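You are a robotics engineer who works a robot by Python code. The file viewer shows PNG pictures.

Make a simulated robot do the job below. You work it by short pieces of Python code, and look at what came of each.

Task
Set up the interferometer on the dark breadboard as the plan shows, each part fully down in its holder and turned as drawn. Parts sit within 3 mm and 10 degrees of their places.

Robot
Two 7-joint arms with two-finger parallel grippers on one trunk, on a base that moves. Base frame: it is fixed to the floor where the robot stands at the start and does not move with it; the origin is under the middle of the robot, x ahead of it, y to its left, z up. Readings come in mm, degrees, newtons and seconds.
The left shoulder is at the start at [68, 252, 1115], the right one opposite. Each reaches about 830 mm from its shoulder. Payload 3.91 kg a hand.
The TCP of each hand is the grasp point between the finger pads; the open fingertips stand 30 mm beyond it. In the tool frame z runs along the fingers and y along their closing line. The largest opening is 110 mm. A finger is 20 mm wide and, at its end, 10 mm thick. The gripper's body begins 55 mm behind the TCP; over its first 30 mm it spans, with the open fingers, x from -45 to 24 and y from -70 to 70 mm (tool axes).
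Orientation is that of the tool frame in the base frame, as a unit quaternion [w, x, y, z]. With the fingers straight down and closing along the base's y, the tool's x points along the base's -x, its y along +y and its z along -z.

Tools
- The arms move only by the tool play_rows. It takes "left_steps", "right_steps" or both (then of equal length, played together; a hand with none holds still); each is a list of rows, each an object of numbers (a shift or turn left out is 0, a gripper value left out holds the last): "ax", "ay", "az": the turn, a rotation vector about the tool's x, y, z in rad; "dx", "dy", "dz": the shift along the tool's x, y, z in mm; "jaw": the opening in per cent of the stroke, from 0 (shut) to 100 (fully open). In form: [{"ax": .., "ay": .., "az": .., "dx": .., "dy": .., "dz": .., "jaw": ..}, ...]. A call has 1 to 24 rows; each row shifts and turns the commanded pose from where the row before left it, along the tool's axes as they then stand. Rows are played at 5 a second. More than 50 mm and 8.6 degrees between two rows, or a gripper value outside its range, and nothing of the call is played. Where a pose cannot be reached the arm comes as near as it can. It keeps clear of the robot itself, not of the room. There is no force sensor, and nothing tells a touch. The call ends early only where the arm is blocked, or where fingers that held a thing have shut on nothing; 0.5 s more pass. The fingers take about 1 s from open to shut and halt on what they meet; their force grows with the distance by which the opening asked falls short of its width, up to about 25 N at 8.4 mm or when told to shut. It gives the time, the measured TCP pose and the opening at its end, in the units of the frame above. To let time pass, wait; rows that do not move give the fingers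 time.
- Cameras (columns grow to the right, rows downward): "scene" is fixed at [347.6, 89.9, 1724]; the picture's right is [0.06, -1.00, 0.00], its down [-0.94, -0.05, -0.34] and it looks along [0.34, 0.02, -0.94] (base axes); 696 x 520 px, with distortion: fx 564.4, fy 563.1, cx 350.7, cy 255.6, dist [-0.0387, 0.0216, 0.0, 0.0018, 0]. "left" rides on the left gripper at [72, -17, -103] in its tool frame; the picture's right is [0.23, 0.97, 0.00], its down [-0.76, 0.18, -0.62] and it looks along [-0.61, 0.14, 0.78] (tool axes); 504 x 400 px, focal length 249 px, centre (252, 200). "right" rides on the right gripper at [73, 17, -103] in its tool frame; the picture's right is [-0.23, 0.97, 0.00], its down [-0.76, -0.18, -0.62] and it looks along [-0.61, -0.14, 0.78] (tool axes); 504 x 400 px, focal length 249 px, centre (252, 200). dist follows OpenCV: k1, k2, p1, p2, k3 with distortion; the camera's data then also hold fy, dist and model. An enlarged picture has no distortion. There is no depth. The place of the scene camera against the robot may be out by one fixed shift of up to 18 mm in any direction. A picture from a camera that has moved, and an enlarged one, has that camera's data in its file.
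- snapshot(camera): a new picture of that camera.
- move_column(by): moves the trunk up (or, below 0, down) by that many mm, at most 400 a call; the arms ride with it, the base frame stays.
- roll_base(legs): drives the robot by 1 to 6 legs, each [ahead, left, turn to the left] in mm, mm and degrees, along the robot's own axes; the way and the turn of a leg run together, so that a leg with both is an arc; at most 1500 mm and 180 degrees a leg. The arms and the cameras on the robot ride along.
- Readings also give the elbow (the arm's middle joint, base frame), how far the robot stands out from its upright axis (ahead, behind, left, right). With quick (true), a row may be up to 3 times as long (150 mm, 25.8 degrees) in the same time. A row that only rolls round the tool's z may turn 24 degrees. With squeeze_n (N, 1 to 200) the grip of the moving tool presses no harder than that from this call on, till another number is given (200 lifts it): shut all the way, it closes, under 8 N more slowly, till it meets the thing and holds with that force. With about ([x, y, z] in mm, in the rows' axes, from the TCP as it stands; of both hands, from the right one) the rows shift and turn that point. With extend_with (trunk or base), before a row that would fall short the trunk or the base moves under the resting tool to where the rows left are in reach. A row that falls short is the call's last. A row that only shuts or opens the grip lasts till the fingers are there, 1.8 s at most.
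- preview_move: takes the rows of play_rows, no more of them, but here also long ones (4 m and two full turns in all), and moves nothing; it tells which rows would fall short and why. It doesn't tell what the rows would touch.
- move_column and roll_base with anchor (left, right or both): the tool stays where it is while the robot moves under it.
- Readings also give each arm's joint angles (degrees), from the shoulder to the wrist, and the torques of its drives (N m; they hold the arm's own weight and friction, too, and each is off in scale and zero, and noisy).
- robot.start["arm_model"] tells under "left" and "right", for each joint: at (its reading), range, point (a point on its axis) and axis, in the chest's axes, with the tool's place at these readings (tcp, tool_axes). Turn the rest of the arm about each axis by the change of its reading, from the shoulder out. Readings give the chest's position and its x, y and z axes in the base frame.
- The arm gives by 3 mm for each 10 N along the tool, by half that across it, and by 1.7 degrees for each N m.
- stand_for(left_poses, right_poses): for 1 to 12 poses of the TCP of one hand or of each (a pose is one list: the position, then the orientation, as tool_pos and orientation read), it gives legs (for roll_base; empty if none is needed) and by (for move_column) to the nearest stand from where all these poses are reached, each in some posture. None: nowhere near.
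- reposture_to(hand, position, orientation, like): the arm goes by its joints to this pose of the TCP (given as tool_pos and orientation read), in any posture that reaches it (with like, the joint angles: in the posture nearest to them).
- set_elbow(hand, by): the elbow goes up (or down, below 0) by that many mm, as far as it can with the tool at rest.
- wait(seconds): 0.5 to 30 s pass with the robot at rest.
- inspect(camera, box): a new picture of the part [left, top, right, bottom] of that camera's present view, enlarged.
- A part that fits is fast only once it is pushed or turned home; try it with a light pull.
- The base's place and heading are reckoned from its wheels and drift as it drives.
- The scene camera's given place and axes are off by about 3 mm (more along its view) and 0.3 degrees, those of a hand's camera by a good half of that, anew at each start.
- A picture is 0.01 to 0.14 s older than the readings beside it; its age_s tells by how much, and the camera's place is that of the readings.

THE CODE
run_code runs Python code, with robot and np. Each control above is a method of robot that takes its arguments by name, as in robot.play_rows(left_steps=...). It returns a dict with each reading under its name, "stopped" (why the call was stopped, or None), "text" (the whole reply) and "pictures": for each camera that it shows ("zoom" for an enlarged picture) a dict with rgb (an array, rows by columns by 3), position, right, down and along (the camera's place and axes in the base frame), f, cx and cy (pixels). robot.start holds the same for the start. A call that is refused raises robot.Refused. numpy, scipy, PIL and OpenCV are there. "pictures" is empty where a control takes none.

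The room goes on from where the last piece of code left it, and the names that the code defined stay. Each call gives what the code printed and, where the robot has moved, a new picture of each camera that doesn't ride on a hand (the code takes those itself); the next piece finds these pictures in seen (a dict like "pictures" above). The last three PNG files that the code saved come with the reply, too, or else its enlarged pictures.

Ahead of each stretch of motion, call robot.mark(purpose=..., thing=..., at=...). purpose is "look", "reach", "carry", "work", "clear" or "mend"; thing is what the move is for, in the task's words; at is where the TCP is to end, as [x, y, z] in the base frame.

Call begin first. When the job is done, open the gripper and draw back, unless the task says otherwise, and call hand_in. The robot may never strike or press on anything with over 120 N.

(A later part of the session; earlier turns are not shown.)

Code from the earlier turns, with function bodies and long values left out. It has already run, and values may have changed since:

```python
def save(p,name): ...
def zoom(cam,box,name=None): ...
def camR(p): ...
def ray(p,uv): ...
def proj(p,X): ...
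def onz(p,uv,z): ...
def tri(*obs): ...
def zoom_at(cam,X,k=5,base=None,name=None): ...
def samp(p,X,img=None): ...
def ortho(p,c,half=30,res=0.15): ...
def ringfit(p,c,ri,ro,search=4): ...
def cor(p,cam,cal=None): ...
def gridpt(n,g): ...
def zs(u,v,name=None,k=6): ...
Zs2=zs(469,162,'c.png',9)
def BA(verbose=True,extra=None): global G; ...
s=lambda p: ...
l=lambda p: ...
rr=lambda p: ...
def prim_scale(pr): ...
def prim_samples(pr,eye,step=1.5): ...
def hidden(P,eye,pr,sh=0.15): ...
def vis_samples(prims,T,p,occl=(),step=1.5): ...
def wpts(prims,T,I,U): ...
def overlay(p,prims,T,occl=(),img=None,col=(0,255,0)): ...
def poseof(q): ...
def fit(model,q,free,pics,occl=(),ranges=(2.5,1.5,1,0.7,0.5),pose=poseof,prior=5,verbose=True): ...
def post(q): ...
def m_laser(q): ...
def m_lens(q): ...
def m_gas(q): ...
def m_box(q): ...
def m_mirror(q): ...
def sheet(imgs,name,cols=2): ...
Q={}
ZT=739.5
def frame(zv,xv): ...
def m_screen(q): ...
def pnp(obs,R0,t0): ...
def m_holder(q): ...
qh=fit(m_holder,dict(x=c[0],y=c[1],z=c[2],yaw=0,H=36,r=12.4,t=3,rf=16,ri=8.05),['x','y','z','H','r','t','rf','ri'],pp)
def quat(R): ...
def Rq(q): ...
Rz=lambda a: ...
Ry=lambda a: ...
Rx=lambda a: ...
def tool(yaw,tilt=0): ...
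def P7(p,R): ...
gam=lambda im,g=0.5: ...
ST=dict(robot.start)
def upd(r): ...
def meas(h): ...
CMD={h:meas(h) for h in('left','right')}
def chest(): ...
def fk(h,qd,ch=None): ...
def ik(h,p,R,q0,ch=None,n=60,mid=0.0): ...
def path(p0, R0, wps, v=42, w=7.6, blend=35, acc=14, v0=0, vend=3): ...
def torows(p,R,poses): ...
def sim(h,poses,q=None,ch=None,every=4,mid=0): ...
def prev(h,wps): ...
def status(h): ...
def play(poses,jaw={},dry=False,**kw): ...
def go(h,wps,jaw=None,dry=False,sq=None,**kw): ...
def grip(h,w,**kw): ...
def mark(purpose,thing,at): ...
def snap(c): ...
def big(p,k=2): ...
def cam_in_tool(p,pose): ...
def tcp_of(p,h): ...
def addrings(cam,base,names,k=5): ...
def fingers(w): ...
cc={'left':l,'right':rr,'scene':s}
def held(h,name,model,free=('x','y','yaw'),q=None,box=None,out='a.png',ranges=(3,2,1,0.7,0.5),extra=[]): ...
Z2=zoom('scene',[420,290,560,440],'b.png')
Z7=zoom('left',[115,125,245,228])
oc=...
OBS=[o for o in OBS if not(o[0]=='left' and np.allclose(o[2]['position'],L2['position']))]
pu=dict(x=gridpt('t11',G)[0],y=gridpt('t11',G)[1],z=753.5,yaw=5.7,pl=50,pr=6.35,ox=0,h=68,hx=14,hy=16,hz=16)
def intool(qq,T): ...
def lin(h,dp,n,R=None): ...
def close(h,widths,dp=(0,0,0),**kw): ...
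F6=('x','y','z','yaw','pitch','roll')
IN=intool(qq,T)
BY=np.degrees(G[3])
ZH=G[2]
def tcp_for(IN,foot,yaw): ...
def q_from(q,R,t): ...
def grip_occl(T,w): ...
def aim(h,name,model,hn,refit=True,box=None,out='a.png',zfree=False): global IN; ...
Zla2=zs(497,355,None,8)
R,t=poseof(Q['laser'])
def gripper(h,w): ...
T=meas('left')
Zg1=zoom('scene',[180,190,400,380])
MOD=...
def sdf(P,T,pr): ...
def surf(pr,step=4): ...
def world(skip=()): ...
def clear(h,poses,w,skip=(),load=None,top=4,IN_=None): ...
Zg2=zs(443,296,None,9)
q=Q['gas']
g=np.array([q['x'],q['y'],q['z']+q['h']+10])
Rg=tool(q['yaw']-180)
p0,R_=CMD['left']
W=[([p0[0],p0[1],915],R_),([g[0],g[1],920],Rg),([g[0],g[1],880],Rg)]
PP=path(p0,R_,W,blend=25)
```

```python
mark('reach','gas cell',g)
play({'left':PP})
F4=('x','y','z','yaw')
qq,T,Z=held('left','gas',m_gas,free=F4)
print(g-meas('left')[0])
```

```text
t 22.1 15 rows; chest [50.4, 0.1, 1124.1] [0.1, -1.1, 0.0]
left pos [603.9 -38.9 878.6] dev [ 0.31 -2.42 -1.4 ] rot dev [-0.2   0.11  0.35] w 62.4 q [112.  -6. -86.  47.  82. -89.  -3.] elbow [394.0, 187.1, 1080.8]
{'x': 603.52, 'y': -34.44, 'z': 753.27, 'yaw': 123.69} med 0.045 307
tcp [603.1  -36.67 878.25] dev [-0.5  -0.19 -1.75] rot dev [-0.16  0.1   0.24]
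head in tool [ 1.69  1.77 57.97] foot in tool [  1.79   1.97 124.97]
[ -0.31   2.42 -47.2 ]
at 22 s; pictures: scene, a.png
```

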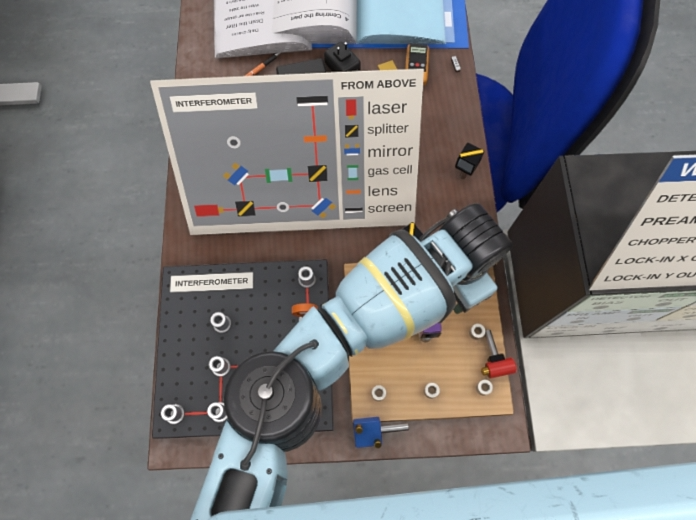

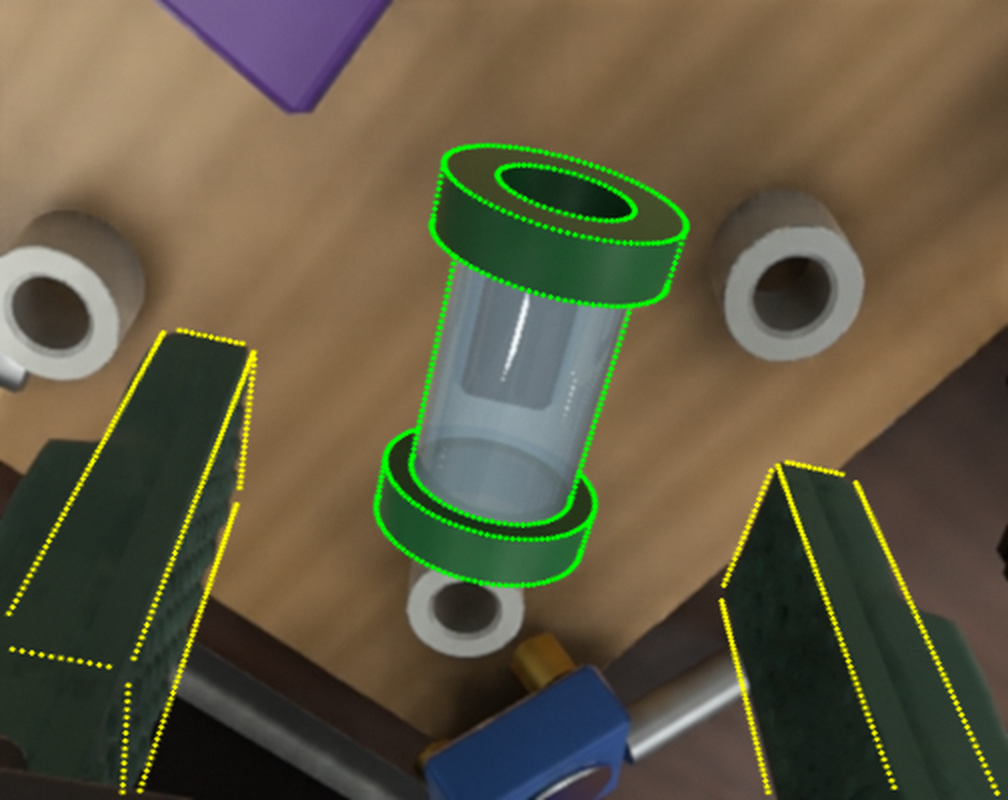

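```python
go('left',[(g+[0.1,1.3,0.6],Rg)],v=12,acc=5)
qq,T,Z=held('left','gas',m_gas,free=F4)
```

```text
t 23.8 7 rows; chest [50.5, 0.1, 1124.1] [0.1, -1.1, 0.0]
left pos [603.2 -35.4 830.9] dev [-0.49 -0.22 -1.1 ] rot dev [-0.15  0.21  0.1 ] w 62.4 q [108.  -6. -87.  45.  80. -85.  -5.] elbow [389.3, 184.2, 1054.9]
{'x': 605.08, 'y': -35.69, 'z': 753.41, 'yaw': 123.85} med 0.063 286
tcp [604.15 -36.35 830.77] dev [ 0.46 -1.17 -1.23] rot dev [-0.2   0.11  0.33]
head in tool [ 0.05  1.17 10.36] foot in tool [ 0.17  1.41 77.36]
at 24 s; pictures: scene, a.png
```

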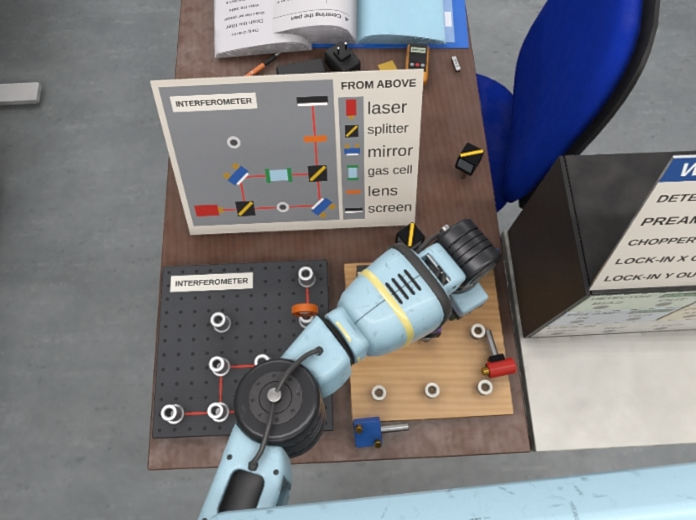

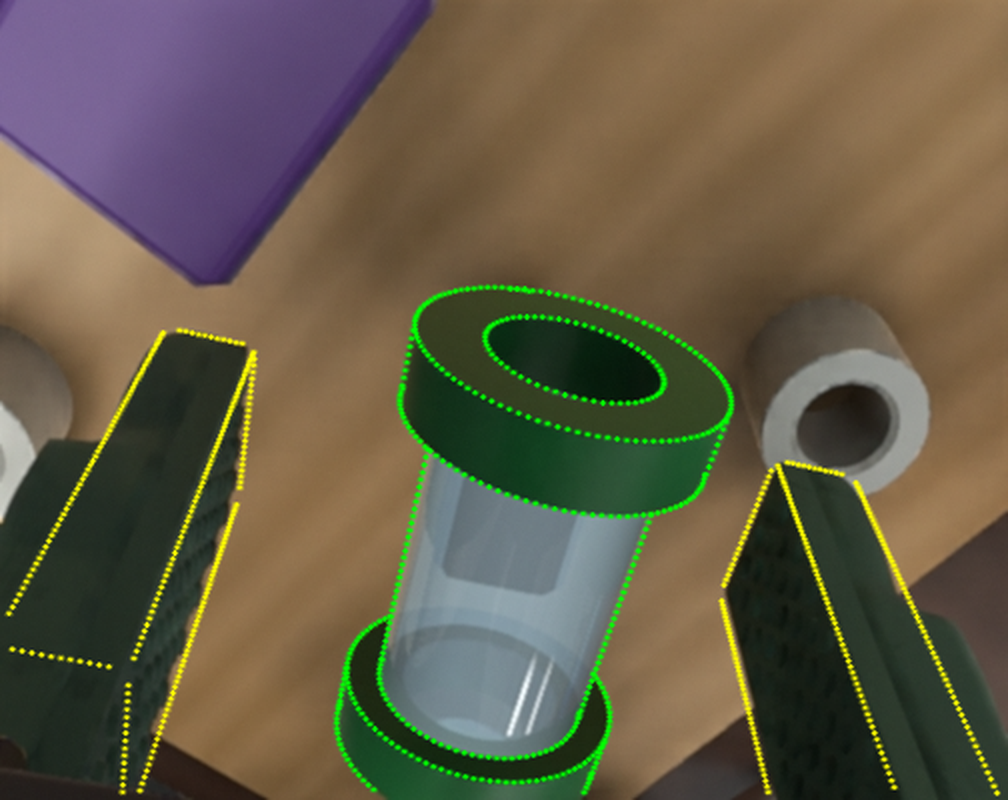

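```python
play({'left':lin('left',Rg@[0,1.0,0],3)},{'left':(37,0,1)})
qq,T,Z=held('left','gas',m_gas,free=F4,box=[150,70,360,237]);INb=intool(qq,T)
if abs((INb[1]+INb[0]@[0,0,67])[1])<0.8:
    close('left',[27,14])
    qq,T,Z=held('left','gas',m_gas,free=F4,box=[150,70,360,237]);IN=intool(qq,T)
```

```text
t 25.2 3 rows; chest [50.4, 0.1, 1124.1] [0.1, -1.1, 0.0]
left pos [604.7 -35.1 832.5] dev [ 0.17 -0.47  0.5 ] rot dev [-0.05  0.16  0.35] w 37.2 q [108.  -7. -87.  44.  80. -85.  -5.] elbow [388.8, 187.1, 1053.7]
{'x': 603.11, 'y': -35.63, 'z': 753.2, 'yaw': 123.8} med 0.069 288
tcp [603.39 -35.82 830.57] dev [-1.14 -1.19 -1.43] rot dev [-0.17  0.2   0.33]
head in tool [ 0.32 -0.08 10.37] foot in tool [ 0.36  0.22 77.37]
t 26.2 None
left pos [604.7 -35.1 832.5] dev [ 0.17 -0.47  0.5 ] rot dev [-0.05  0.16  0.35] w 23.0 q [108.  -7. -87.  44.  80. -85.  -5.] elbow [388.8, 187.1, 1053.7]
{'x': 603.11, 'y': -35.6, 'z': 753.26, 'yaw': 123.91} med 0.068 193
tcp [603.39 -35.81 830.57] dev [-1.13 -1.18 -1.43] rot dev [-0.17  0.19  0.33]
head in tool [ 0.34 -0.07 10.31] foot in tool [ 0.38  0.23 77.31]
at 26 s; pictures: scene, a.png
```

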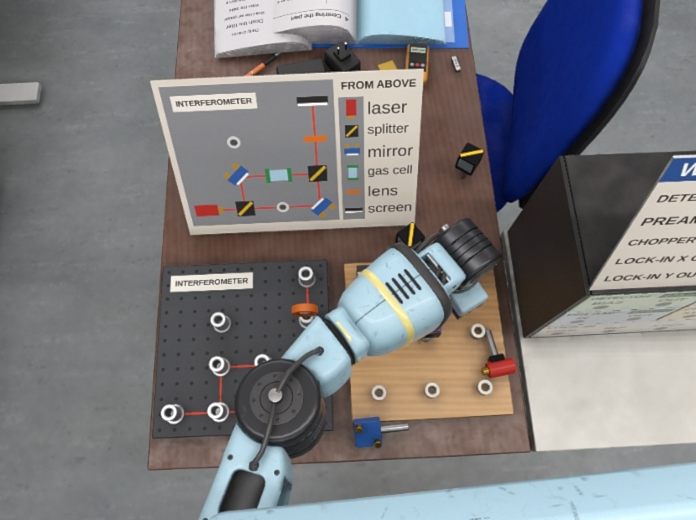

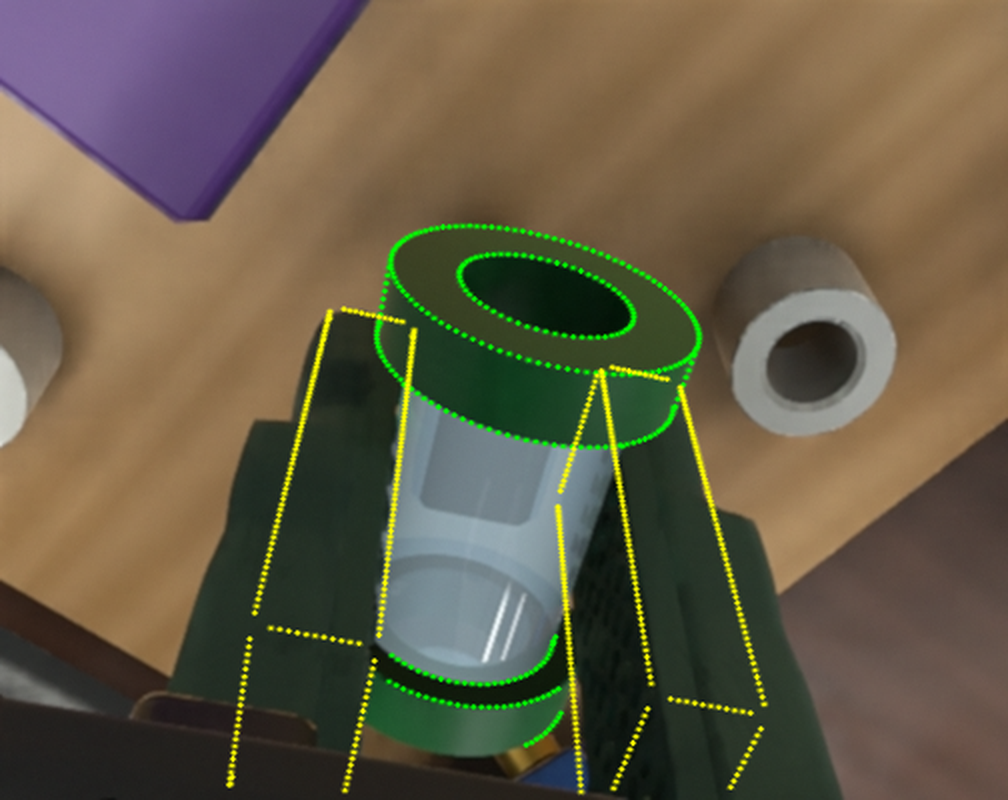

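```python
HN=['00','01','02','03','11','12','13','21','23','33']
def grow(pr,e=.7): return ('b',pr[1],np.array(pr[2])+e) if pr[0]=='b' else (*pr[:3],pr[3]+e,pr[4]+e)
def board_model(hn):
    def m(q):
        o=[]
        for n in HN:
            c=Rz(BY).T@(gridpt(n,G)-gridpt(hn,G));o+=[(pr[0],np.array(pr[1])+c,*pr[2:]) for pr in m_holder(qh)]
        return o
    return m
def aim(h,name,hn,free=F6,box=None,out='a.png',ranges=(3,2,1,.7,.5)):
    global IN
    model=MOD[name];Z=zoom(h,box or [150,60,360,227]);p=cc[h](Z);T=tcp_of(Z,h);oc=grip_occl(T,ST[h+'_gripper_width'])
    p['occl']=oc+[((np.eye(3),gridpt(hn,G)),('c',(0,0,-18),2,12.4,17))]
    qq=q_from(Q[name],T[1]@IN[0],T[0]+T[1]@IN[1])
    if free: qq=fit(model,qq,list(free),[p],ranges=(1.5,1,.7,.5),prior=1.5,verbose=False)
    R,t=poseof(qq);print('foot in tool',intool(qq,T)[1],'was',IN[1]);IN=intool(qq,T)
    oc2=oc+[((R,t),grow(pr)) for pr in model(qq)]+[(poseof(Q[n]),grow(pr,2)) for n in MOD if n!=name for pr in MOD[n](Q[n])]
    p['occl']=oc2;pics=[p];base=cc[h](snap(h))
    for n in HN:
        X=gridpt(n,G);u,v=proj(base,X)[0]
        if n!=hn and 15<u<490 and 12<v<330 and np.linalg.norm(X-gridpt(hn,G))<160 and not any(hidden(((X-to)@Ro)[None],Ro.T@(p['position']-to),pr)[0] for (Ro,to),pr in oc2):
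            pics.append({**cc[h](zoom_at(h,X,4,base)),'occl':oc2})
    c=gridpt(hn,G);bm=board_model(hn)
    b=fit(bm,dict(x=c[0],y=c[1],z=c[2],yaw=BY),['x','y','z','yaw'],pics,ranges=ranges)
    im=overlay(p,model(qq),(R,t),oc);im=overlay(p,bm(b),poseof(b),oc2,im,(255,0,255));sheet([big(im)],out)
    d=poseof(b)[1]-t
    print(len(pics),'pics; holder - foot',d,'tilt',np.degrees(R[:2,2]),'yaw on board',round((np.degrees(np.arctan2(R[1,0],R[0,0]))-b['yaw'])%360,1))
    pm,Rm=meas(h);print('by readings',gridpt(hn,G)-(pm+Rm@IN[1]))
    return d,R
def seat(name,hn,yaw):
    c=gridpt(hn,G);Q[name]=q_from(Q[name],Rz(BY+yaw),c-[0,0,31.2])
mark('carry','gas cell',tcp_for(IN,gridpt('12',G)-[0,0,31.2],BY+90)[0])
ph,Rh=tcp_for(IN,gridpt('12',G)+[0,0,6],BY+90);p0,R_=CMD['left']
PP=path(p0,R_,[([p0[0],p0[1],930],R_),([ph[0],ph[1],925],Rh),(ph,Rh)],blend=30,vend=1.5)
print(clear('left',PP[1:],24,load='gas'))
play({'left':PP})
d,R=aim('left','gas','12',free=F4)
```

```text
[('12', (6.0, 13)), ('purple', (15.3, 0)), ('tray', (28.9, 0)), ('t21', (29.7, 0))]
t 29.7 15 rows; chest [50.4, 0.2, 1124.3] [0.1, -1.1, 0.0]
left pos [481.4 254.2 872.3] dev [-0.17 -1.61 -0.66] rot dev [ 0.21 -0.08 -0.11] w 23.0 q [108.  52. -86. 110.  83. -88. -27.] elbow [295.0, 494.5, 1075.0]
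foot in tool [ 0.28  0.3  77.4 ] was [ 0.38  0.23 77.31]
{'x': 480.95, 'y': 257.51, 'z': 790.51, 'yaw': 5.62} med 0.105 1378
4 pics; holder - foot [ 0.07  3.29 -5.25] tilt [ 0.01 -0.17] yaw on board 90.1
by readings [-0.02  1.42 -5.25]
at 30 s; pictures: scene, a.png
```

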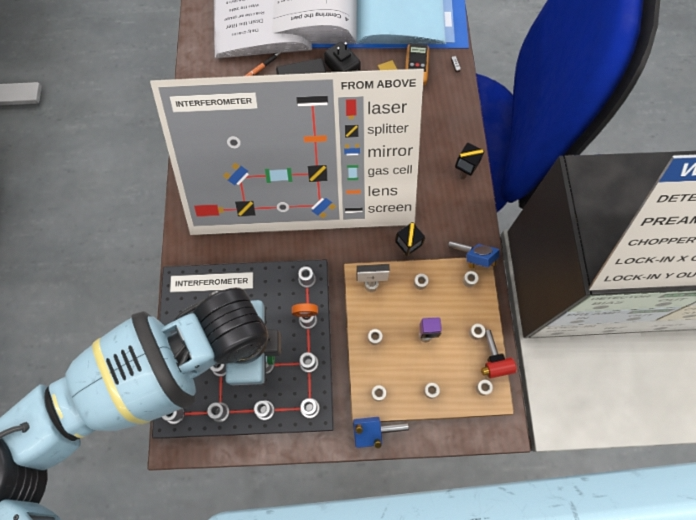

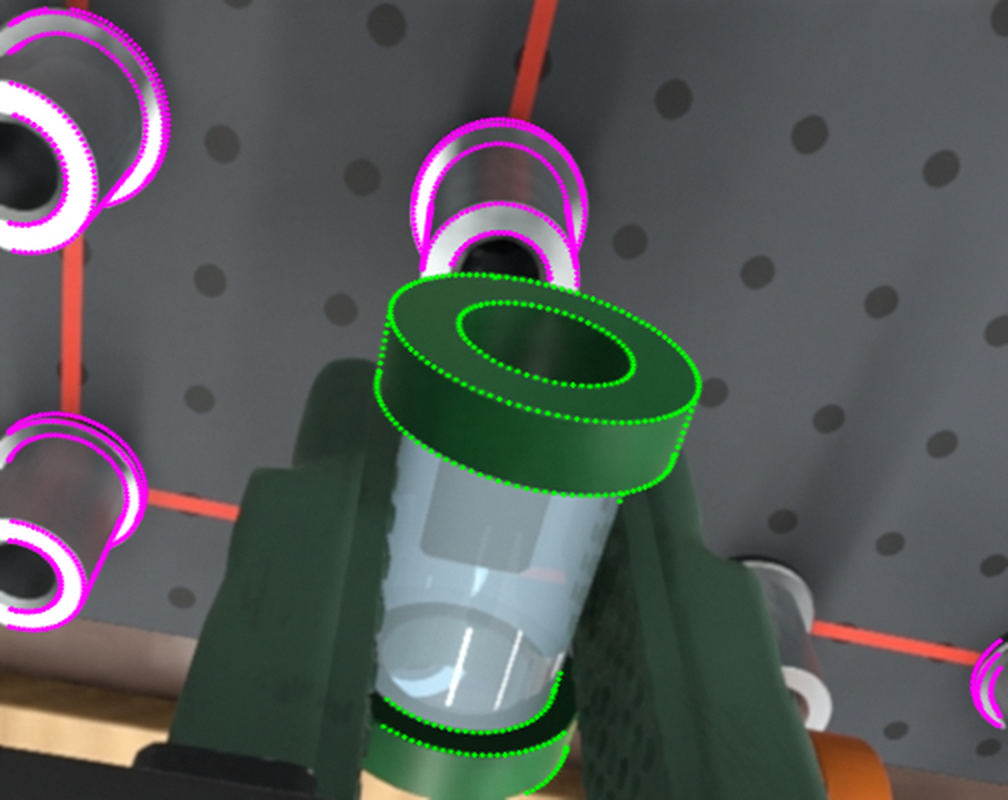

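```python
play({'left':lin('left',[0,2.7,-2],2)})
d,R=aim('left','gas','12',free=F4)
def insert(h,d,extra=1.0):
    p0,R_=CMD[h];a=p0+[d[0]*.7,d[1]*.7,0];D=-d[2]+31.2+extra
    zs_=[2,5.5,10]+list(np.linspace(10,D-2.5,4)[1:])+[D]
    print('torques before',ST[h+'_joint torques']);play({h:[(a-[0,0,z],R_) for z in zs_]});print('torques after',ST[h+'_joint torques'])
if np.hypot(*d[:2])<1.0:
    insert('left',d);d,R=aim('left','gas','12',free=('x','y','z','yaw','roll'))
```

```text
t 30.5 2 rows; chest [50.4, 0.1, 1124.3] [0.1, -1.1, 0.0]
left pos [481.1 257.  871.4] dev [-0.47 -1.51  0.44] rot dev [ 0.21 -0.08 -0.11] w 23.0 q [108.  53. -86. 110.  83. -88. -27.] elbow [290.4, 497.0, 1078.2]
foot in tool [ 0.28  0.3  77.39] was [ 0.28  0.3  77.4 ]
{'x': 480.99, 'y': 258.02, 'z': 789.66, 'yaw': 5.69} med 0.13 1382
4 pics; holder - foot [ 0.15  0.25 -3.33] tilt [ 0.03 -0.14] yaw on board 90.1
by readings [ 0.28 -1.39 -4.36]
torques before [17.24, 1.48, 9.7, 1.31, 0.04, -0.03, 0.0]
t 32.1 7 rows; chest [50.1, 0.0, 1124.4] [0.1, -1.1, 0.0]
left pos [482.4 257.2 836.5] dev [ 0.72 -1.48  1.07] rot dev [ 0.21 -0.08 -0.11] w 23.0 q [104.  52. -87. 108.  79. -85. -28.] elbow [289.9, 495.5, 1059.6]
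torques after [15.08, 1.22, 8.47, 1.45, -0.13, 0.16, 0.05]
foot in tool [-0.    0.26 77.41] was [ 0.28  0.3  77.39]
{'x': 482.05, 'y': 258.2, 'z': 789.94, 'yaw': 5.73} med 0.105 782
3 pics; holder - foot [ 0.   -0.02 31.25] tilt [-0.03  0.07] yaw on board 90.0
by readings [-1.01 -1.3  30.56]
at 32 s; pictures: scene, a.png
```

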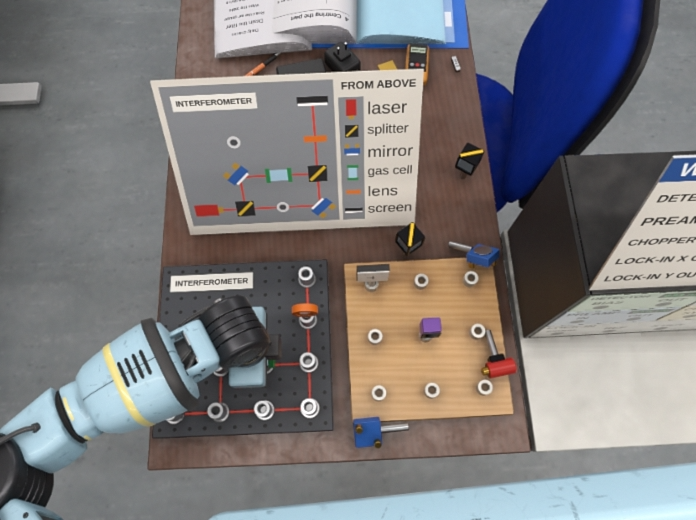

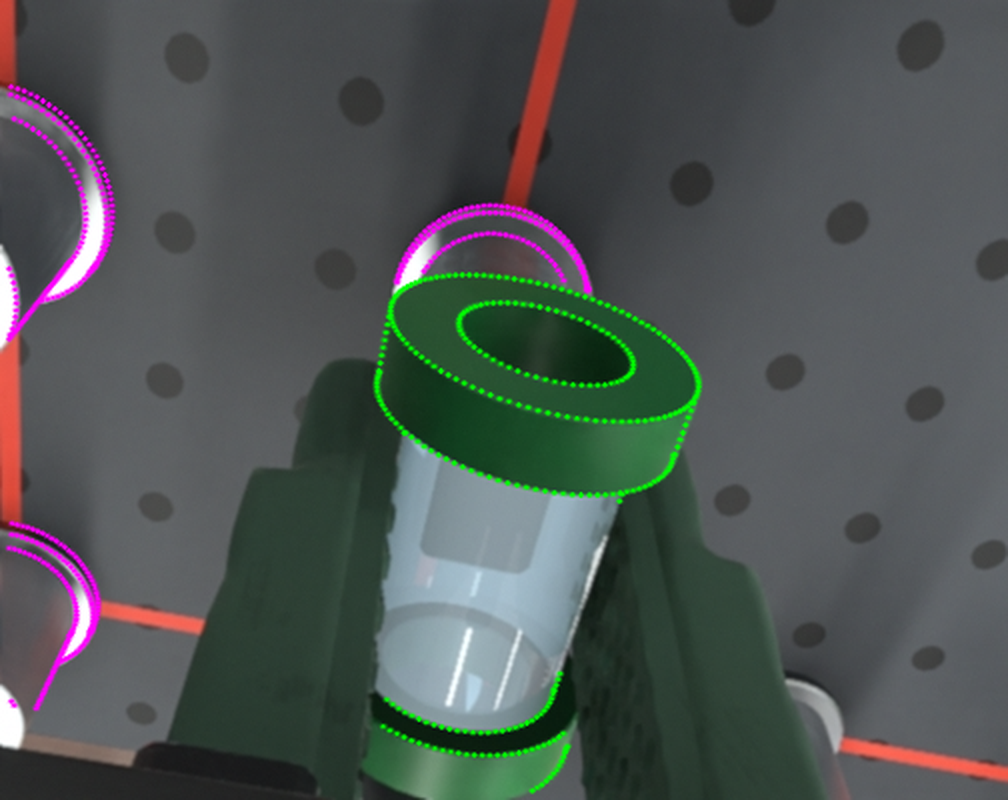

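```python
seat('gas','12',90)
Zsc2=zs(373,277,None,9)
Q['screen']=fit(m_screen,{**Q['screen'],'z':754.4,'h':67.1,'pl':42},['x','y','yaw'],[s(Zsc2)])
q=Q['screen'];g=np.array([q['x'],q['y'],q['z']+q['h']+12]);Rg=tool(q['yaw']-180)
mark('clear','gas cell',CMD['left'][0]+[0,0,70])
close('left',[34,48])
p0,R_=CMD['left']
PP=path(p0,R_,[([p0[0],p0[1],920],R_),([g[0],g[1],925],Rg),(g,Rg)],blend=25,acc=11,vend=1.5)
print(clear('left',PP[:4],48),clear('left',PP[4:],80))
mark('reach','screen',g)
play({'left':PP},{'left':(80,.25,.7)})
qq,T,Z=held('left','screen',m_screen,free=F4,box=[130,60,370,250])
```

```text
{'x': 632.26, 'y': 80.67, 'yaw': 185.92} med 0.076 467
t 33.1 None
left pos [480.8 257.2 834.1] dev [-0.88 -1.48 -1.33] rot dev [ 0.2   0.08 -0.11] w 48.0 q [104.  52. -87. 108.  79. -85. -28.] elbow [289.9, 495.5, 1059.6]
[('gas', (9.0, 0)), ('12', (24.6, 0)), ('02', (36.4, 0)), ('lens', (51.9, 0))] [('screen', (12.9, 16)), ('s1', (29.4, 16)), ('t21', (40.4, 16)), ('t20', (41.7, 16))]
t 37.6 21 rows; chest [50.4, 0.2, 1124.3] [0.1, -1.1, 0.0]
left pos [632.6  79.3 833. ] dev [ 0.34 -1.37 -0.5 ] rot dev [-0.01  0.23 -0.19] w 79.8 q [107.   9. -85.  54.  79. -86.  51.] elbow [394.9, 273.7, 1051.5]
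{'x': 633.69, 'y': 79.92, 'z': 755.32, 'yaw': 187.12} med 0.144 447
tcp [632.58  76.46 833.94] dev [ 0.32 -4.21  0.44] rot dev [ 0.12  0.01 -0.21]
head in tool [-1.44  3.32 11.52] foot in tool [-1.44  3.18 78.62]
at 38 s; pictures: scene, a.png
```

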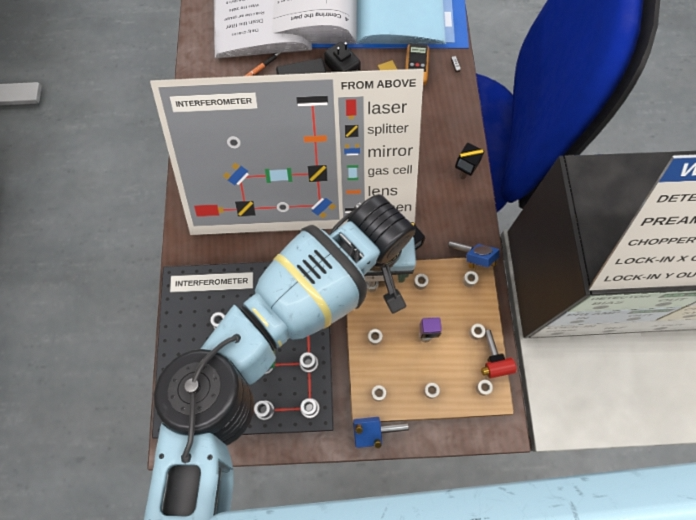

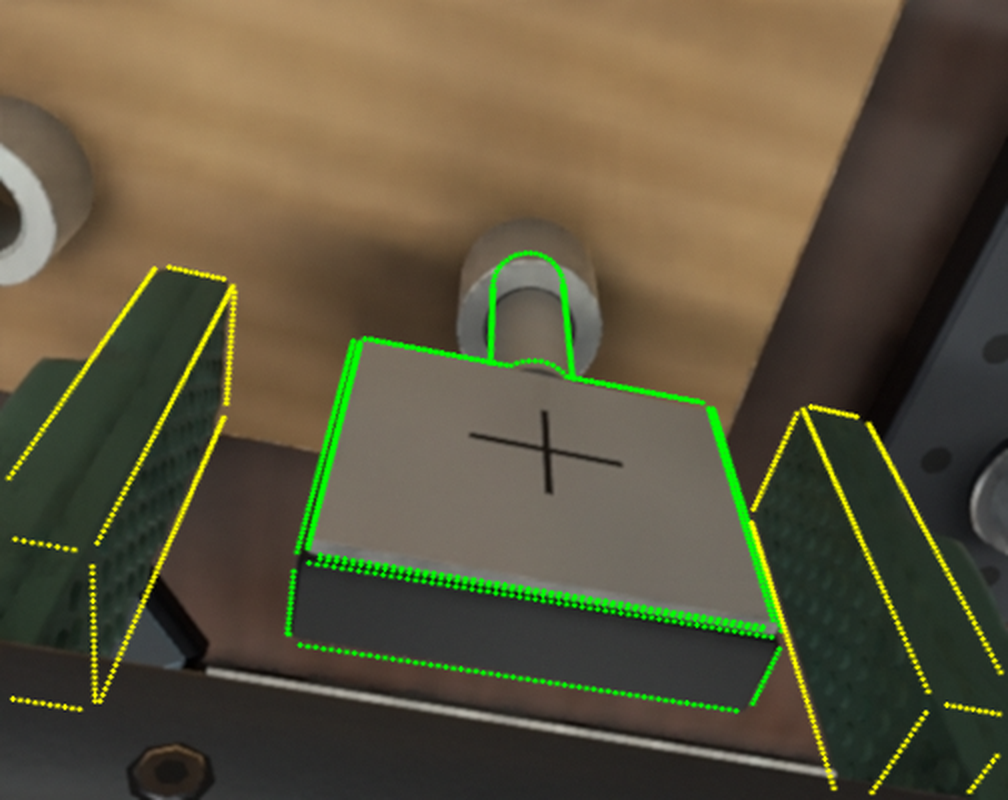

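```python
close('left',[72,64,57,44],dp=Rg@[-1.4,2.9,0])
def m_screen(q): return [post(q),('b',(q['ox'],0,q['h']),(q['hx'],q['hy'],q['hz'])),('b',(q['ox']+q['hx']+q['wt'],0,q['h']),(0.01,q['wy'],q['wz']))]
MOD['screen']=m_screen
Z=zoom('left',[160,80,350,231]);p=l(Z);T=tcp_of(Z,'left')
def m_sc2(q): return m_screen(q)+[('c',(0,0,8.9),2,11.95,9.7)]
q0={**Q['screen'],'wy':26,'wz':26,'wt':1.2}
for it in range(3):
    q0=fit(m_sc2,q0,['x','y','yaw'],[s(Zsc2)])
    q1=fit(m_sc2,q0,['x','y','z'],[{**p,'occl':grip_occl(T,54)}])
    sh=poseof(q1)[1]-poseof(q0)[1];p2={**p,'position':p['position']-sh,'occl':grip_occl((T[0]-sh,T[1]),54)}
    q0=fit(m_sc2,q0,['ox','hx','hy','hz','wy','wz','wt','h'],[s(Zsc2),p2],prior=1,ranges=(1,.7,.5))
Q['screen']=q0
qq=fit(m_sc2,q0,list(F4),[{**p,'occl':grip_occl(T,54)}]);IN=intool(qq,T);print(IN)
sheet([big(overlay(p,m_sc2(qq),poseof(qq)))],'a.png')
```

```text
t 38.9 None
left pos [633.2  80.9 833. ] dev [-0.15 -2.8  -0.5 ] rot dev [-0.01  0.23 -0.31] w 53.4 q [107.   9. -85.  54.  79. -86.  50.] elbow [395.2, 274.9, 1052.4]
{'x': 632.16, 'y': 80.81, 'yaw': 185.68} med 0.119 408
{'x': 631.97, 'y': 81.59, 'z': 755.43} med 0.075 279
{'ox': -2.04, 'hx': 6.0, 'hy': 26.35, 'hz': 24.47, 'wy': 25.99, 'wz': 24.06, 'wt': 1.5, 'h': 69.62} med 0.071 777
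{'x': 632.11, 'y': 80.82, 'yaw': 186.07} med 0.069 415
{'x': 632.36, 'y': 81.65, 'z': 754.93} med 0.071 360
{'ox': -2.08, 'hx': 6.02, 'hy': 26.38, 'hz': 24.7, 'wy': 26.05, 'wz': 24.13, 'wt': 1.45, 'h': 69.36} med 0.064 781
{'x': 632.1, 'y': 80.83, 'yaw': 186.1} med 0.042 418
{'x': 632.45, 'y': 81.68, 'z': 754.83} med 0.067 362
{'ox': -2.1, 'hx': 6.03, 'hy': 26.41, 'hz': 24.73, 'wy': 26.07, 'wz': 24.15, 'wt': 1.46, 'h': 69.29} med 0.068 782
{'x': 632.46, 'y': 81.7, 'z': 754.84, 'yaw': 185.82} med 0.059 363
(array([[ 1., -0.,  0.],
       [-0., -1.,  0.],
       [ 0., -0., -1.]]), array([ 0.1 ,  0.02, 78.81]))
at 39 s; pictures: scene, a.png
```

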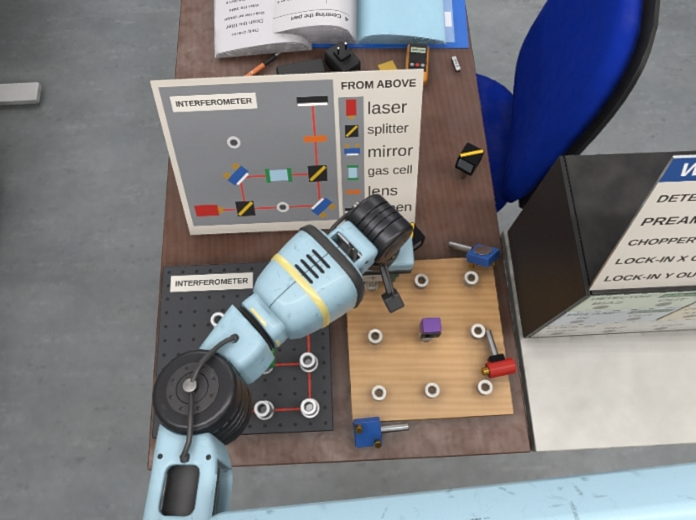

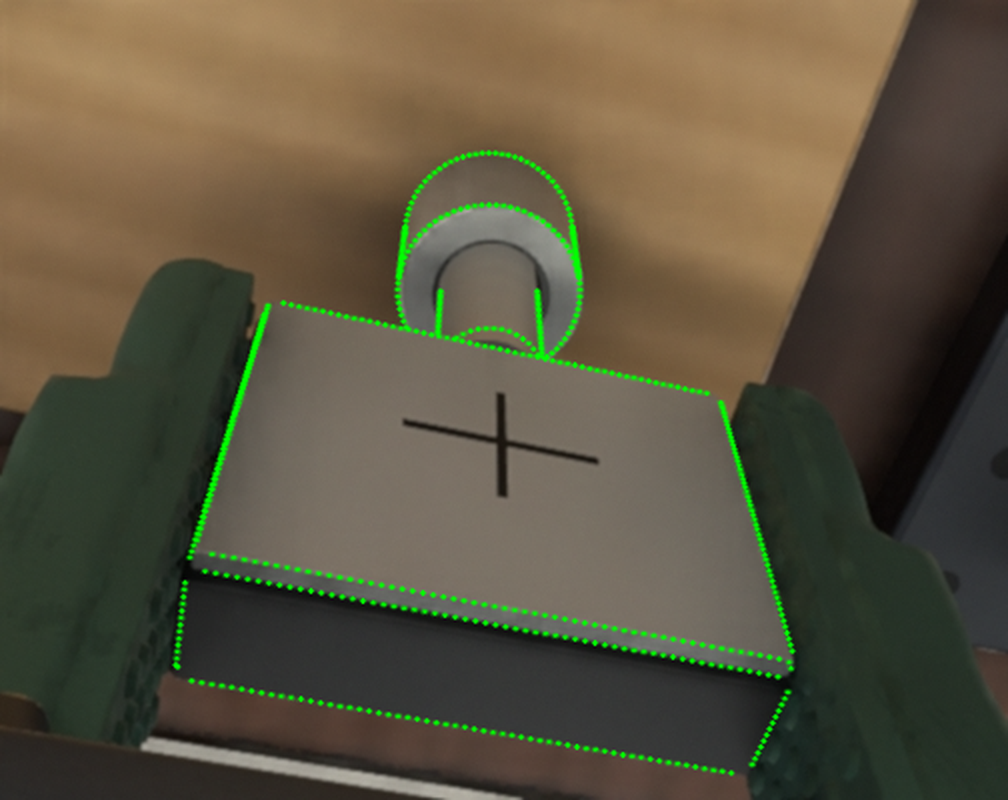

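```python
Q['screen']['pl']=44.5
mark('carry','screen',tcp_for(IN,gridpt('33',G)-[0,0,31.2],BY+180)[0])
ph,Rh=tcp_for(IN,gridpt('33',G)+[0.3,2.2,6],BY+180);p0,R_=CMD['left']
PP=path(p0,R_,[([p0[0],p0[1],900],R_),([ph[0],ph[1],902],Rh),(ph,Rh)],blend=25,v=25,acc=7,vend=1.5)
print(clear('left',PP[2:],54,load='screen'))
play({'left':PP})
d,R=aim('left','screen','33')
```

```text
[('33', (6.0, 10)), ('t20', (11.5, 0)), ('tray', (30.6, 0)), ('board', (42.1, 10))]
t 42.0 13 rows; chest [50.3, 0.1, 1125.0] [0.1, -1.1, 0.0]
left pos [638.6 197.4 873.7] dev [-0.08 -1.08 -0.76] rot dev [-0.04  0.1   0.11] w 53.4 q [110.  25. -84.  64.  82. -89.  44.] elbow [378.3, 363.2, 1073.4]
foot in tool [ 0.25 -0.22 78.83] was [ 0.1   0.02 78.81]
{'x': 638.27, 'y': 195.9, 'z': 791.61, 'yaw': 5.66} med 0.084 232
1 pics; holder - foot [-0.3  -0.51 -4.  ] tilt [0.12 0.16] yaw on board 180.2
by readings [ 0.04 -0.81 -5.23]
at 42 s; pictures: scene, a.png
```

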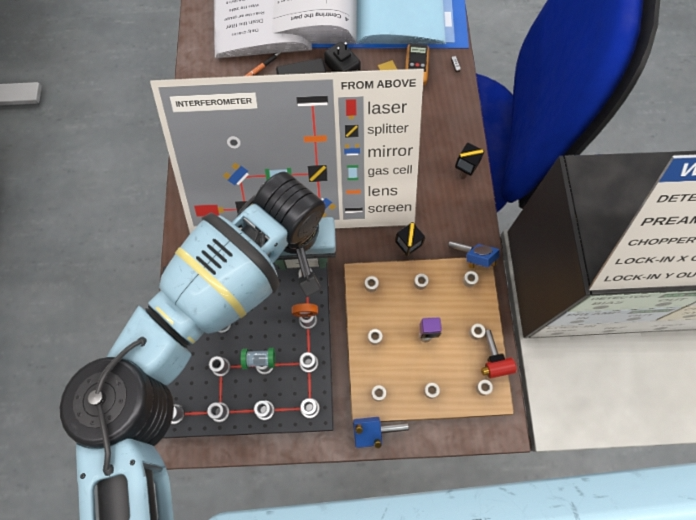

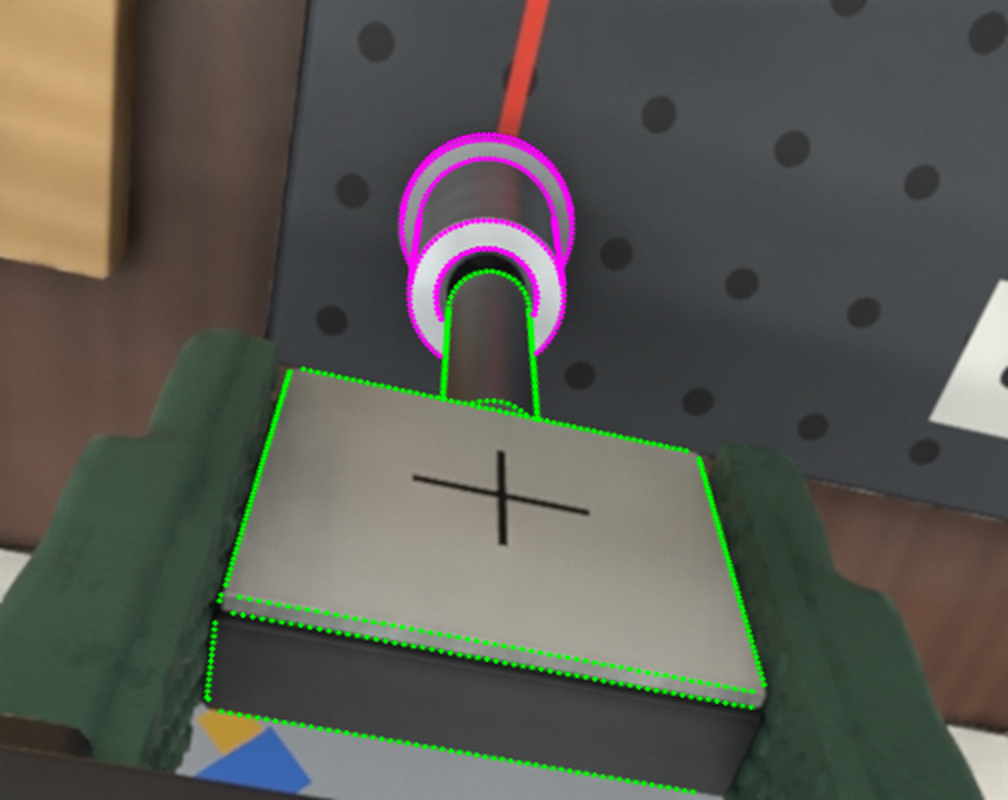

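```python
insert('left',np.array([-0.1,-0.6,-4.8]));d,R=aim('left','screen','33')
seat('screen','33',180)
Zs1b=zs(410,240,None,9)
Q['s1']=fit(m_box,{**Q['s1'],'z':ZT+.9,'h':67.1},['x','y','yaw','hx','hy','hz'],[s(Zs1b)])
q=Q['s1'];c=np.array([q['x'],q['y'],q['z']+q['h']])
for hd in(q['yaw']-90,q['yaw']):
  for tl in(15,20,25,30):
    Rg=tool(hd,tl);g=c-10*Rg[:,2];print(hd,tl,clear('left',[(g,Rg),(g-55*Rg[:,2],Rg)],70));sim('left',[(g+[0,0,70],Rg),(g,Rg)],every=1)
```

```text
torques before [23.43, -0.49, 8.44, 0.81, 0.0, 0.09, -0.02]
t 43.6 7 rows; chest [50.3, 0.1, 1125.0] [0.1, -1.1, 0.0]
left pos [639.3 196.9 838.2] dev [ 0.69 -1.16  0.74] rot dev [-0.04  0.1  -0.01] w 53.4 q [107.  24. -84.  62.  80. -86.  43.] elbow [379.5, 358.4, 1051.1]
torques after [22.72, 0.74, 8.25, 1.19, -0.04, 0.14, 0.0]
foot in tool [ 0.16  0.01 78.97] was [ 0.25 -0.22 78.83]
{'x': 637.98, 'y': 196.05, 'z': 791.83, 'yaw': 5.66} med 0.097 208
1 pics; holder - foot [-0.61  0.04 32.98] tilt [ 0.06 -0.02] yaw on board 180.2
by readings [-0.73 -0.54 30.41]
{'x': 704.8, 'y': 18.3, 'yaw': 39.83, 'hx': 17.67, 'hy': 17.77, 'hz': 18.35} med 0.074 222
-50.17289463650519 15 [('s1', (17.3, 0)), ('t21', (18.9, 0)), ('tray', (32.1, 0)), ('plan', (32.5, 0))]
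0 [703.  20. 887.] [112.  -5. -80.  28.  83. -75. -19.] err 0.0 0.0 elbow [ 396.  196. 1083.] wrist [ 672.   58. 1071.]
1 [703.  20. 817.] [107. -12. -80.  13.  83. -68. -28.] err 1.2 0.2 elbow [ 379.  146. 1057.] wrist [ 670.   59. 1001.]
-50.17289463650519 20 [('s1', (17.3, 0)), ('t21', (19.7, 0)), ('tray', (31.8, 0)), ('plan', (32.3, 0))]
0 [703.  21. 887.] [110.   2. -80.  40.  82. -70. -14.] err 0.1 0.0 elbow [ 399.  234. 1072.] wrist [ 661.   71. 1065.]
1 [703.  21. 817.] [105.  -1. -81.  32.  81. -64. -19.] err 0.0 0.0 elbow [ 391.  214. 1040.] wrist [661.  71. 995.]
-50.17289463650519 25 [('s1', (17.3, 0)), ('t21', (20.7, 0)), ('tray', (31.6, 0)), ('plan', (32.2, 0))]
0 [702.  22. 887.] [109.   6. -79.  48.  81. -66. -11.] err 0.0 0.0 elbow [ 398.  260. 1063.] wrist [ 651.   83. 1059.]
1 [702.  22. 817.] [103.   4. -80.  41.  80. -60. -15.] err 0.0 0.0 elbow [ 391.  245. 1030.] wrist [651.  83. 989.]
-50.17289463650519 30 [('s1', (17.3, 0)), ('t21', (21.9, 0)), ('tray', (31.7, 0)), ('plan', (32.2, 0))]
0 [702.  22. 886.] [107.  10. -79.  54.  80. -61.  -9.] err 0.0 0.0 elbow [ 395.  282. 1055.] wrist [ 641.   95. 1051.]
1 [702.  22. 816.] [101.   8. -80.  48.  79. -55. -13.] err 0.2 0.0 elbow [ 388.  268. 1021.] wrist [641.  95. 981.]
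39.82710536349481 15 [('s1', (17.2, 0)), ('tray', (32.1, 0)), ('t20', (40.3, 0)), ('plan', (40.9, 0))]
0 [703.  17. 887.] [114. -16. -87.  17.  69. -82.  74.] err 13.7 0.5 elbow [ 362.   95. 1094.] wrist [ 652.   -9. 1069.]
1 [703.  17. 817.] [107. -15. -89.  17.  67. -76.  76.] err 22.4 0.7 elbow [ 358.   96. 1058.] wrist [ 643.   -5. 1000.]
39.82710536349481 20 [('s1', (17.2, 0)), ('tray', (31.8, 0)), ('plan', (40.2, 0)), ('t20', (40.6, 0))]
0 [702.  16. 887.] [113. -14. -89.  23.  67. -81.  79.] err 6.0 0.1 elbow [ 366.  104. 1090.] wrist [ 647.  -23. 1065.]
1 [702.  16. 817.] [107. -14. -93.  23.  66. -75.  82.] err 14.4 0.4 elbow [ 361.  105. 1053.] wrist [638. -19. 995.]
39.82710536349481 25 [('s1', (17.2, 0)), ('tray', (31.6, 0)), ('plan', (39.7, 0)), ('t20', (41.1, 0))]
0 [702.  16. 887.] [113. -20. -90.  13.  62. -79.  77.] err 0.1 0.0 elbow [ 368.  108. 1086.] wrist [ 640.  -36. 1059.]
1 [702.  16. 817.] [106. -17. -93.  17.  60. -74.  81.] err 31.9 2.2 elbow [ 355.   94. 1050.] wrist [639.  -8. 986.]
39.82710536349481 30 [('s1', (17.2, 0)), ('tray', (31.7, 0)), ('plan', (39.3, 0)), ('t20', (41.7, 0))]
0 [701.  15. 886.] [112. -16. -92.  25.  58. -81.  85.] err 0.2 0.0 elbow [ 378.  134. 1081.] wrist [ 628.  -46. 1051.]
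1 [701.  15. 816.] [105. -23. -93.   2.  57. -68.  77.] err 6.1 0.3 elbow [ 361.  109. 1045.] wrist [622. -43. 981.]
at 44 s; pictures: scene, a.png
```

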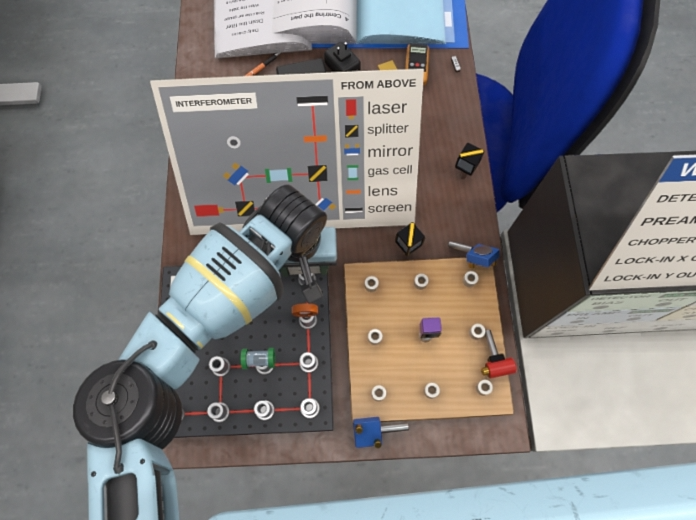

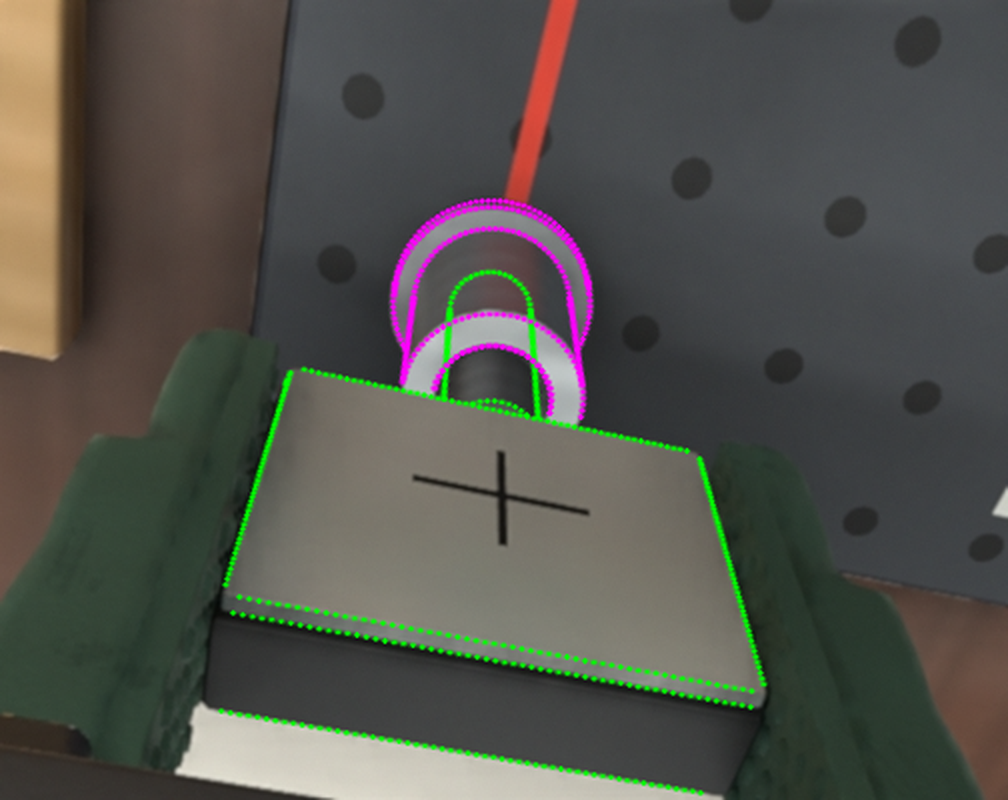

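```python
mark('clear','screen',CMD['left'][0]+[0,0,70])
close('left',[63,74])
Rg=tool(q['yaw']-90,25);g=c-12*Rg[:,2];p0,R_=CMD['left'];BIAS=np.array([0.2,1.5,0.5])
PP=path(p0,R_,[([p0[0],p0[1],925],R_),(g-105*Rg[:,2]+BIAS,Rg),(g-58*Rg[:,2]+BIAS,Rg)],blend=25,acc=11,vend=1.5)
print(clear('left',PP,74),clear('left',PP[4:],74))
mark('reach','splitter',g)
play({'left':PP})
qq,T,Z=held('left','s1',m_box,free=F4)
```

```text
t 44.6 None
left pos [639.3 197.1 838.2] dev [ 0.69 -0.96  0.74] rot dev [-0.15  0.09 -0.  ] w 73.6 q [107.  24. -84.  62.  80. -86.  43.] elbow [379.5, 358.4, 1051.1]
[('screen', (8.9, 1)), ('s1', (24.7, 15)), ('33', (33.0, 0)), ('board', (59.8, 0))] [('s1', (24.7, 11)), ('screen', (36.3, 2)), ('plan', (64.1, 11)), ('t21', (67.9, 11))]
t 48.1 16 rows; chest [50.4, 0.0, 1124.3] [0.1, -1.1, 0.0]
left pos [685.8  42.3 871. ] dev [-0.25 -0.22 -0.44] rot dev [ 0.08 -0.04  0.  ] w 73.6 q [107.  13. -81.  58.  79. -65.  -6.] elbow [392.4, 291.7, 1051.9]
{'x': 706.39, 'y': 19.25, 'z': 740.42, 'yaw': 39.46} med 0.078 254
tcp [684.88  43.8  869.82] dev [-1.17  1.28 -1.62] rot dev [ 0.24  0.04 -0.07]
head in tool [-3.5   0.69 70.24] foot in tool [ 24.64   0.55 131.15]
at 48 s; pictures: scene, a.png
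```

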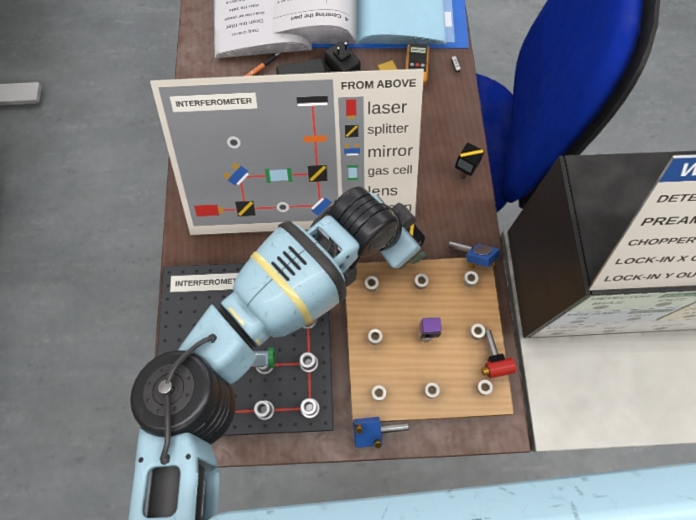

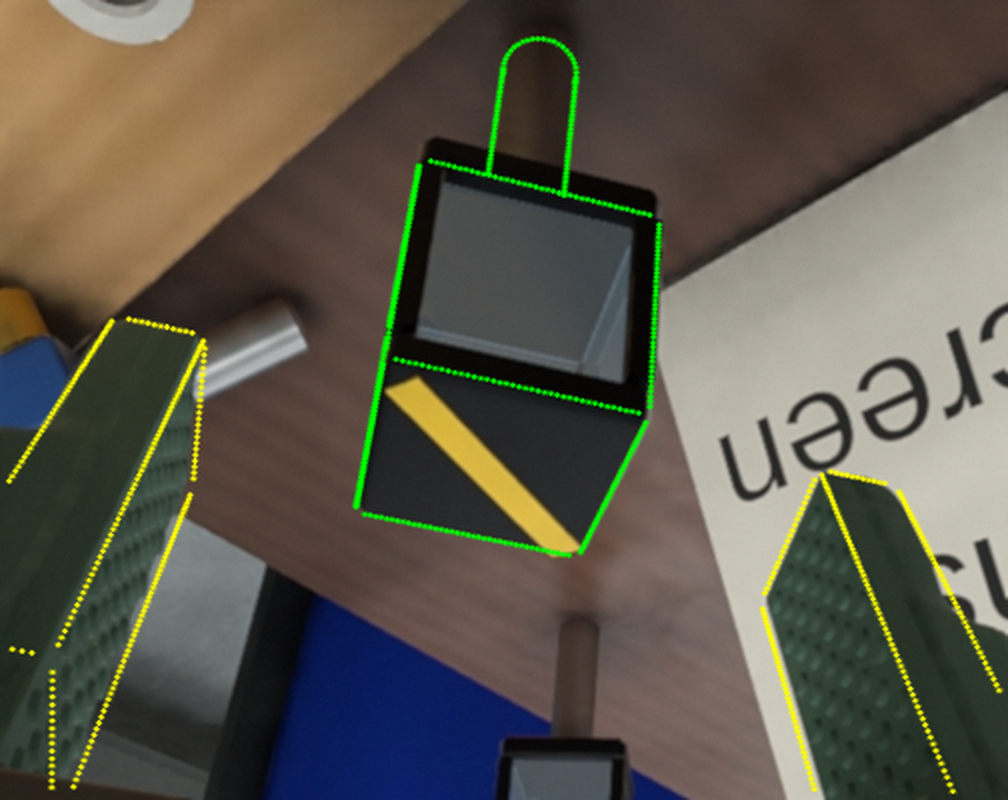

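```python
def m_split(q): return [post(q),('b',(0,0,q['h']),(q['hx'],q['hx'],q['hz']))]
MOD['s1']=MOD['s2']=m_split
p=l(Z);sh=(T[0]-meas('left')[0])/2;p['position']=p['position']-sh
q0=fit(m_split,{**Q['s1'],'hx':17.6,'hz':19.7,'h':67.1,'pl':47.5},['x','y','z','yaw','hx','hz','h'],[s(Zs1b),p],ranges=(1.5,1,.7,.5))
q2=fit(m_split,{**q0,'x':Q['s2']['x'],'y':Q['s2']['y'],'yaw':Q['s2']['yaw']},['x','y','yaw'],[s(Zs2)])
qq=fit(m_split,q0,list(F4),[l(Z)],ranges=(1.5,1,.7,.5));print(intool(qq,T)[1]+intool(qq,T)[0]@[0,0,qq['h']])
sheet([overlay(p,m_split(q0),poseof(q0)),overlay(s(Zs1b),m_split(q0),poseof(q0)),overlay(s(Zs2),m_split(q2),poseof(q2)),overlay(p,m_split(q2),poseof(q2))],'a.png')
```

```text
{'x': 707.74, 'y': 17.64, 'z': 735.69, 'yaw': 39.61, 'hx': 17.89, 'hz': 21.11, 'h': 68.71} med 0.106 459
{'x': 869.88, 'y': -88.65, 'yaw': 61.06} med 0.119 242
{'x': 707.56, 'y': 18.19, 'z': 734.9, 'yaw': 39.42} med 0.079 274
[-3.27  0.91 74.45]
at 48 s; pictures: a.png
```

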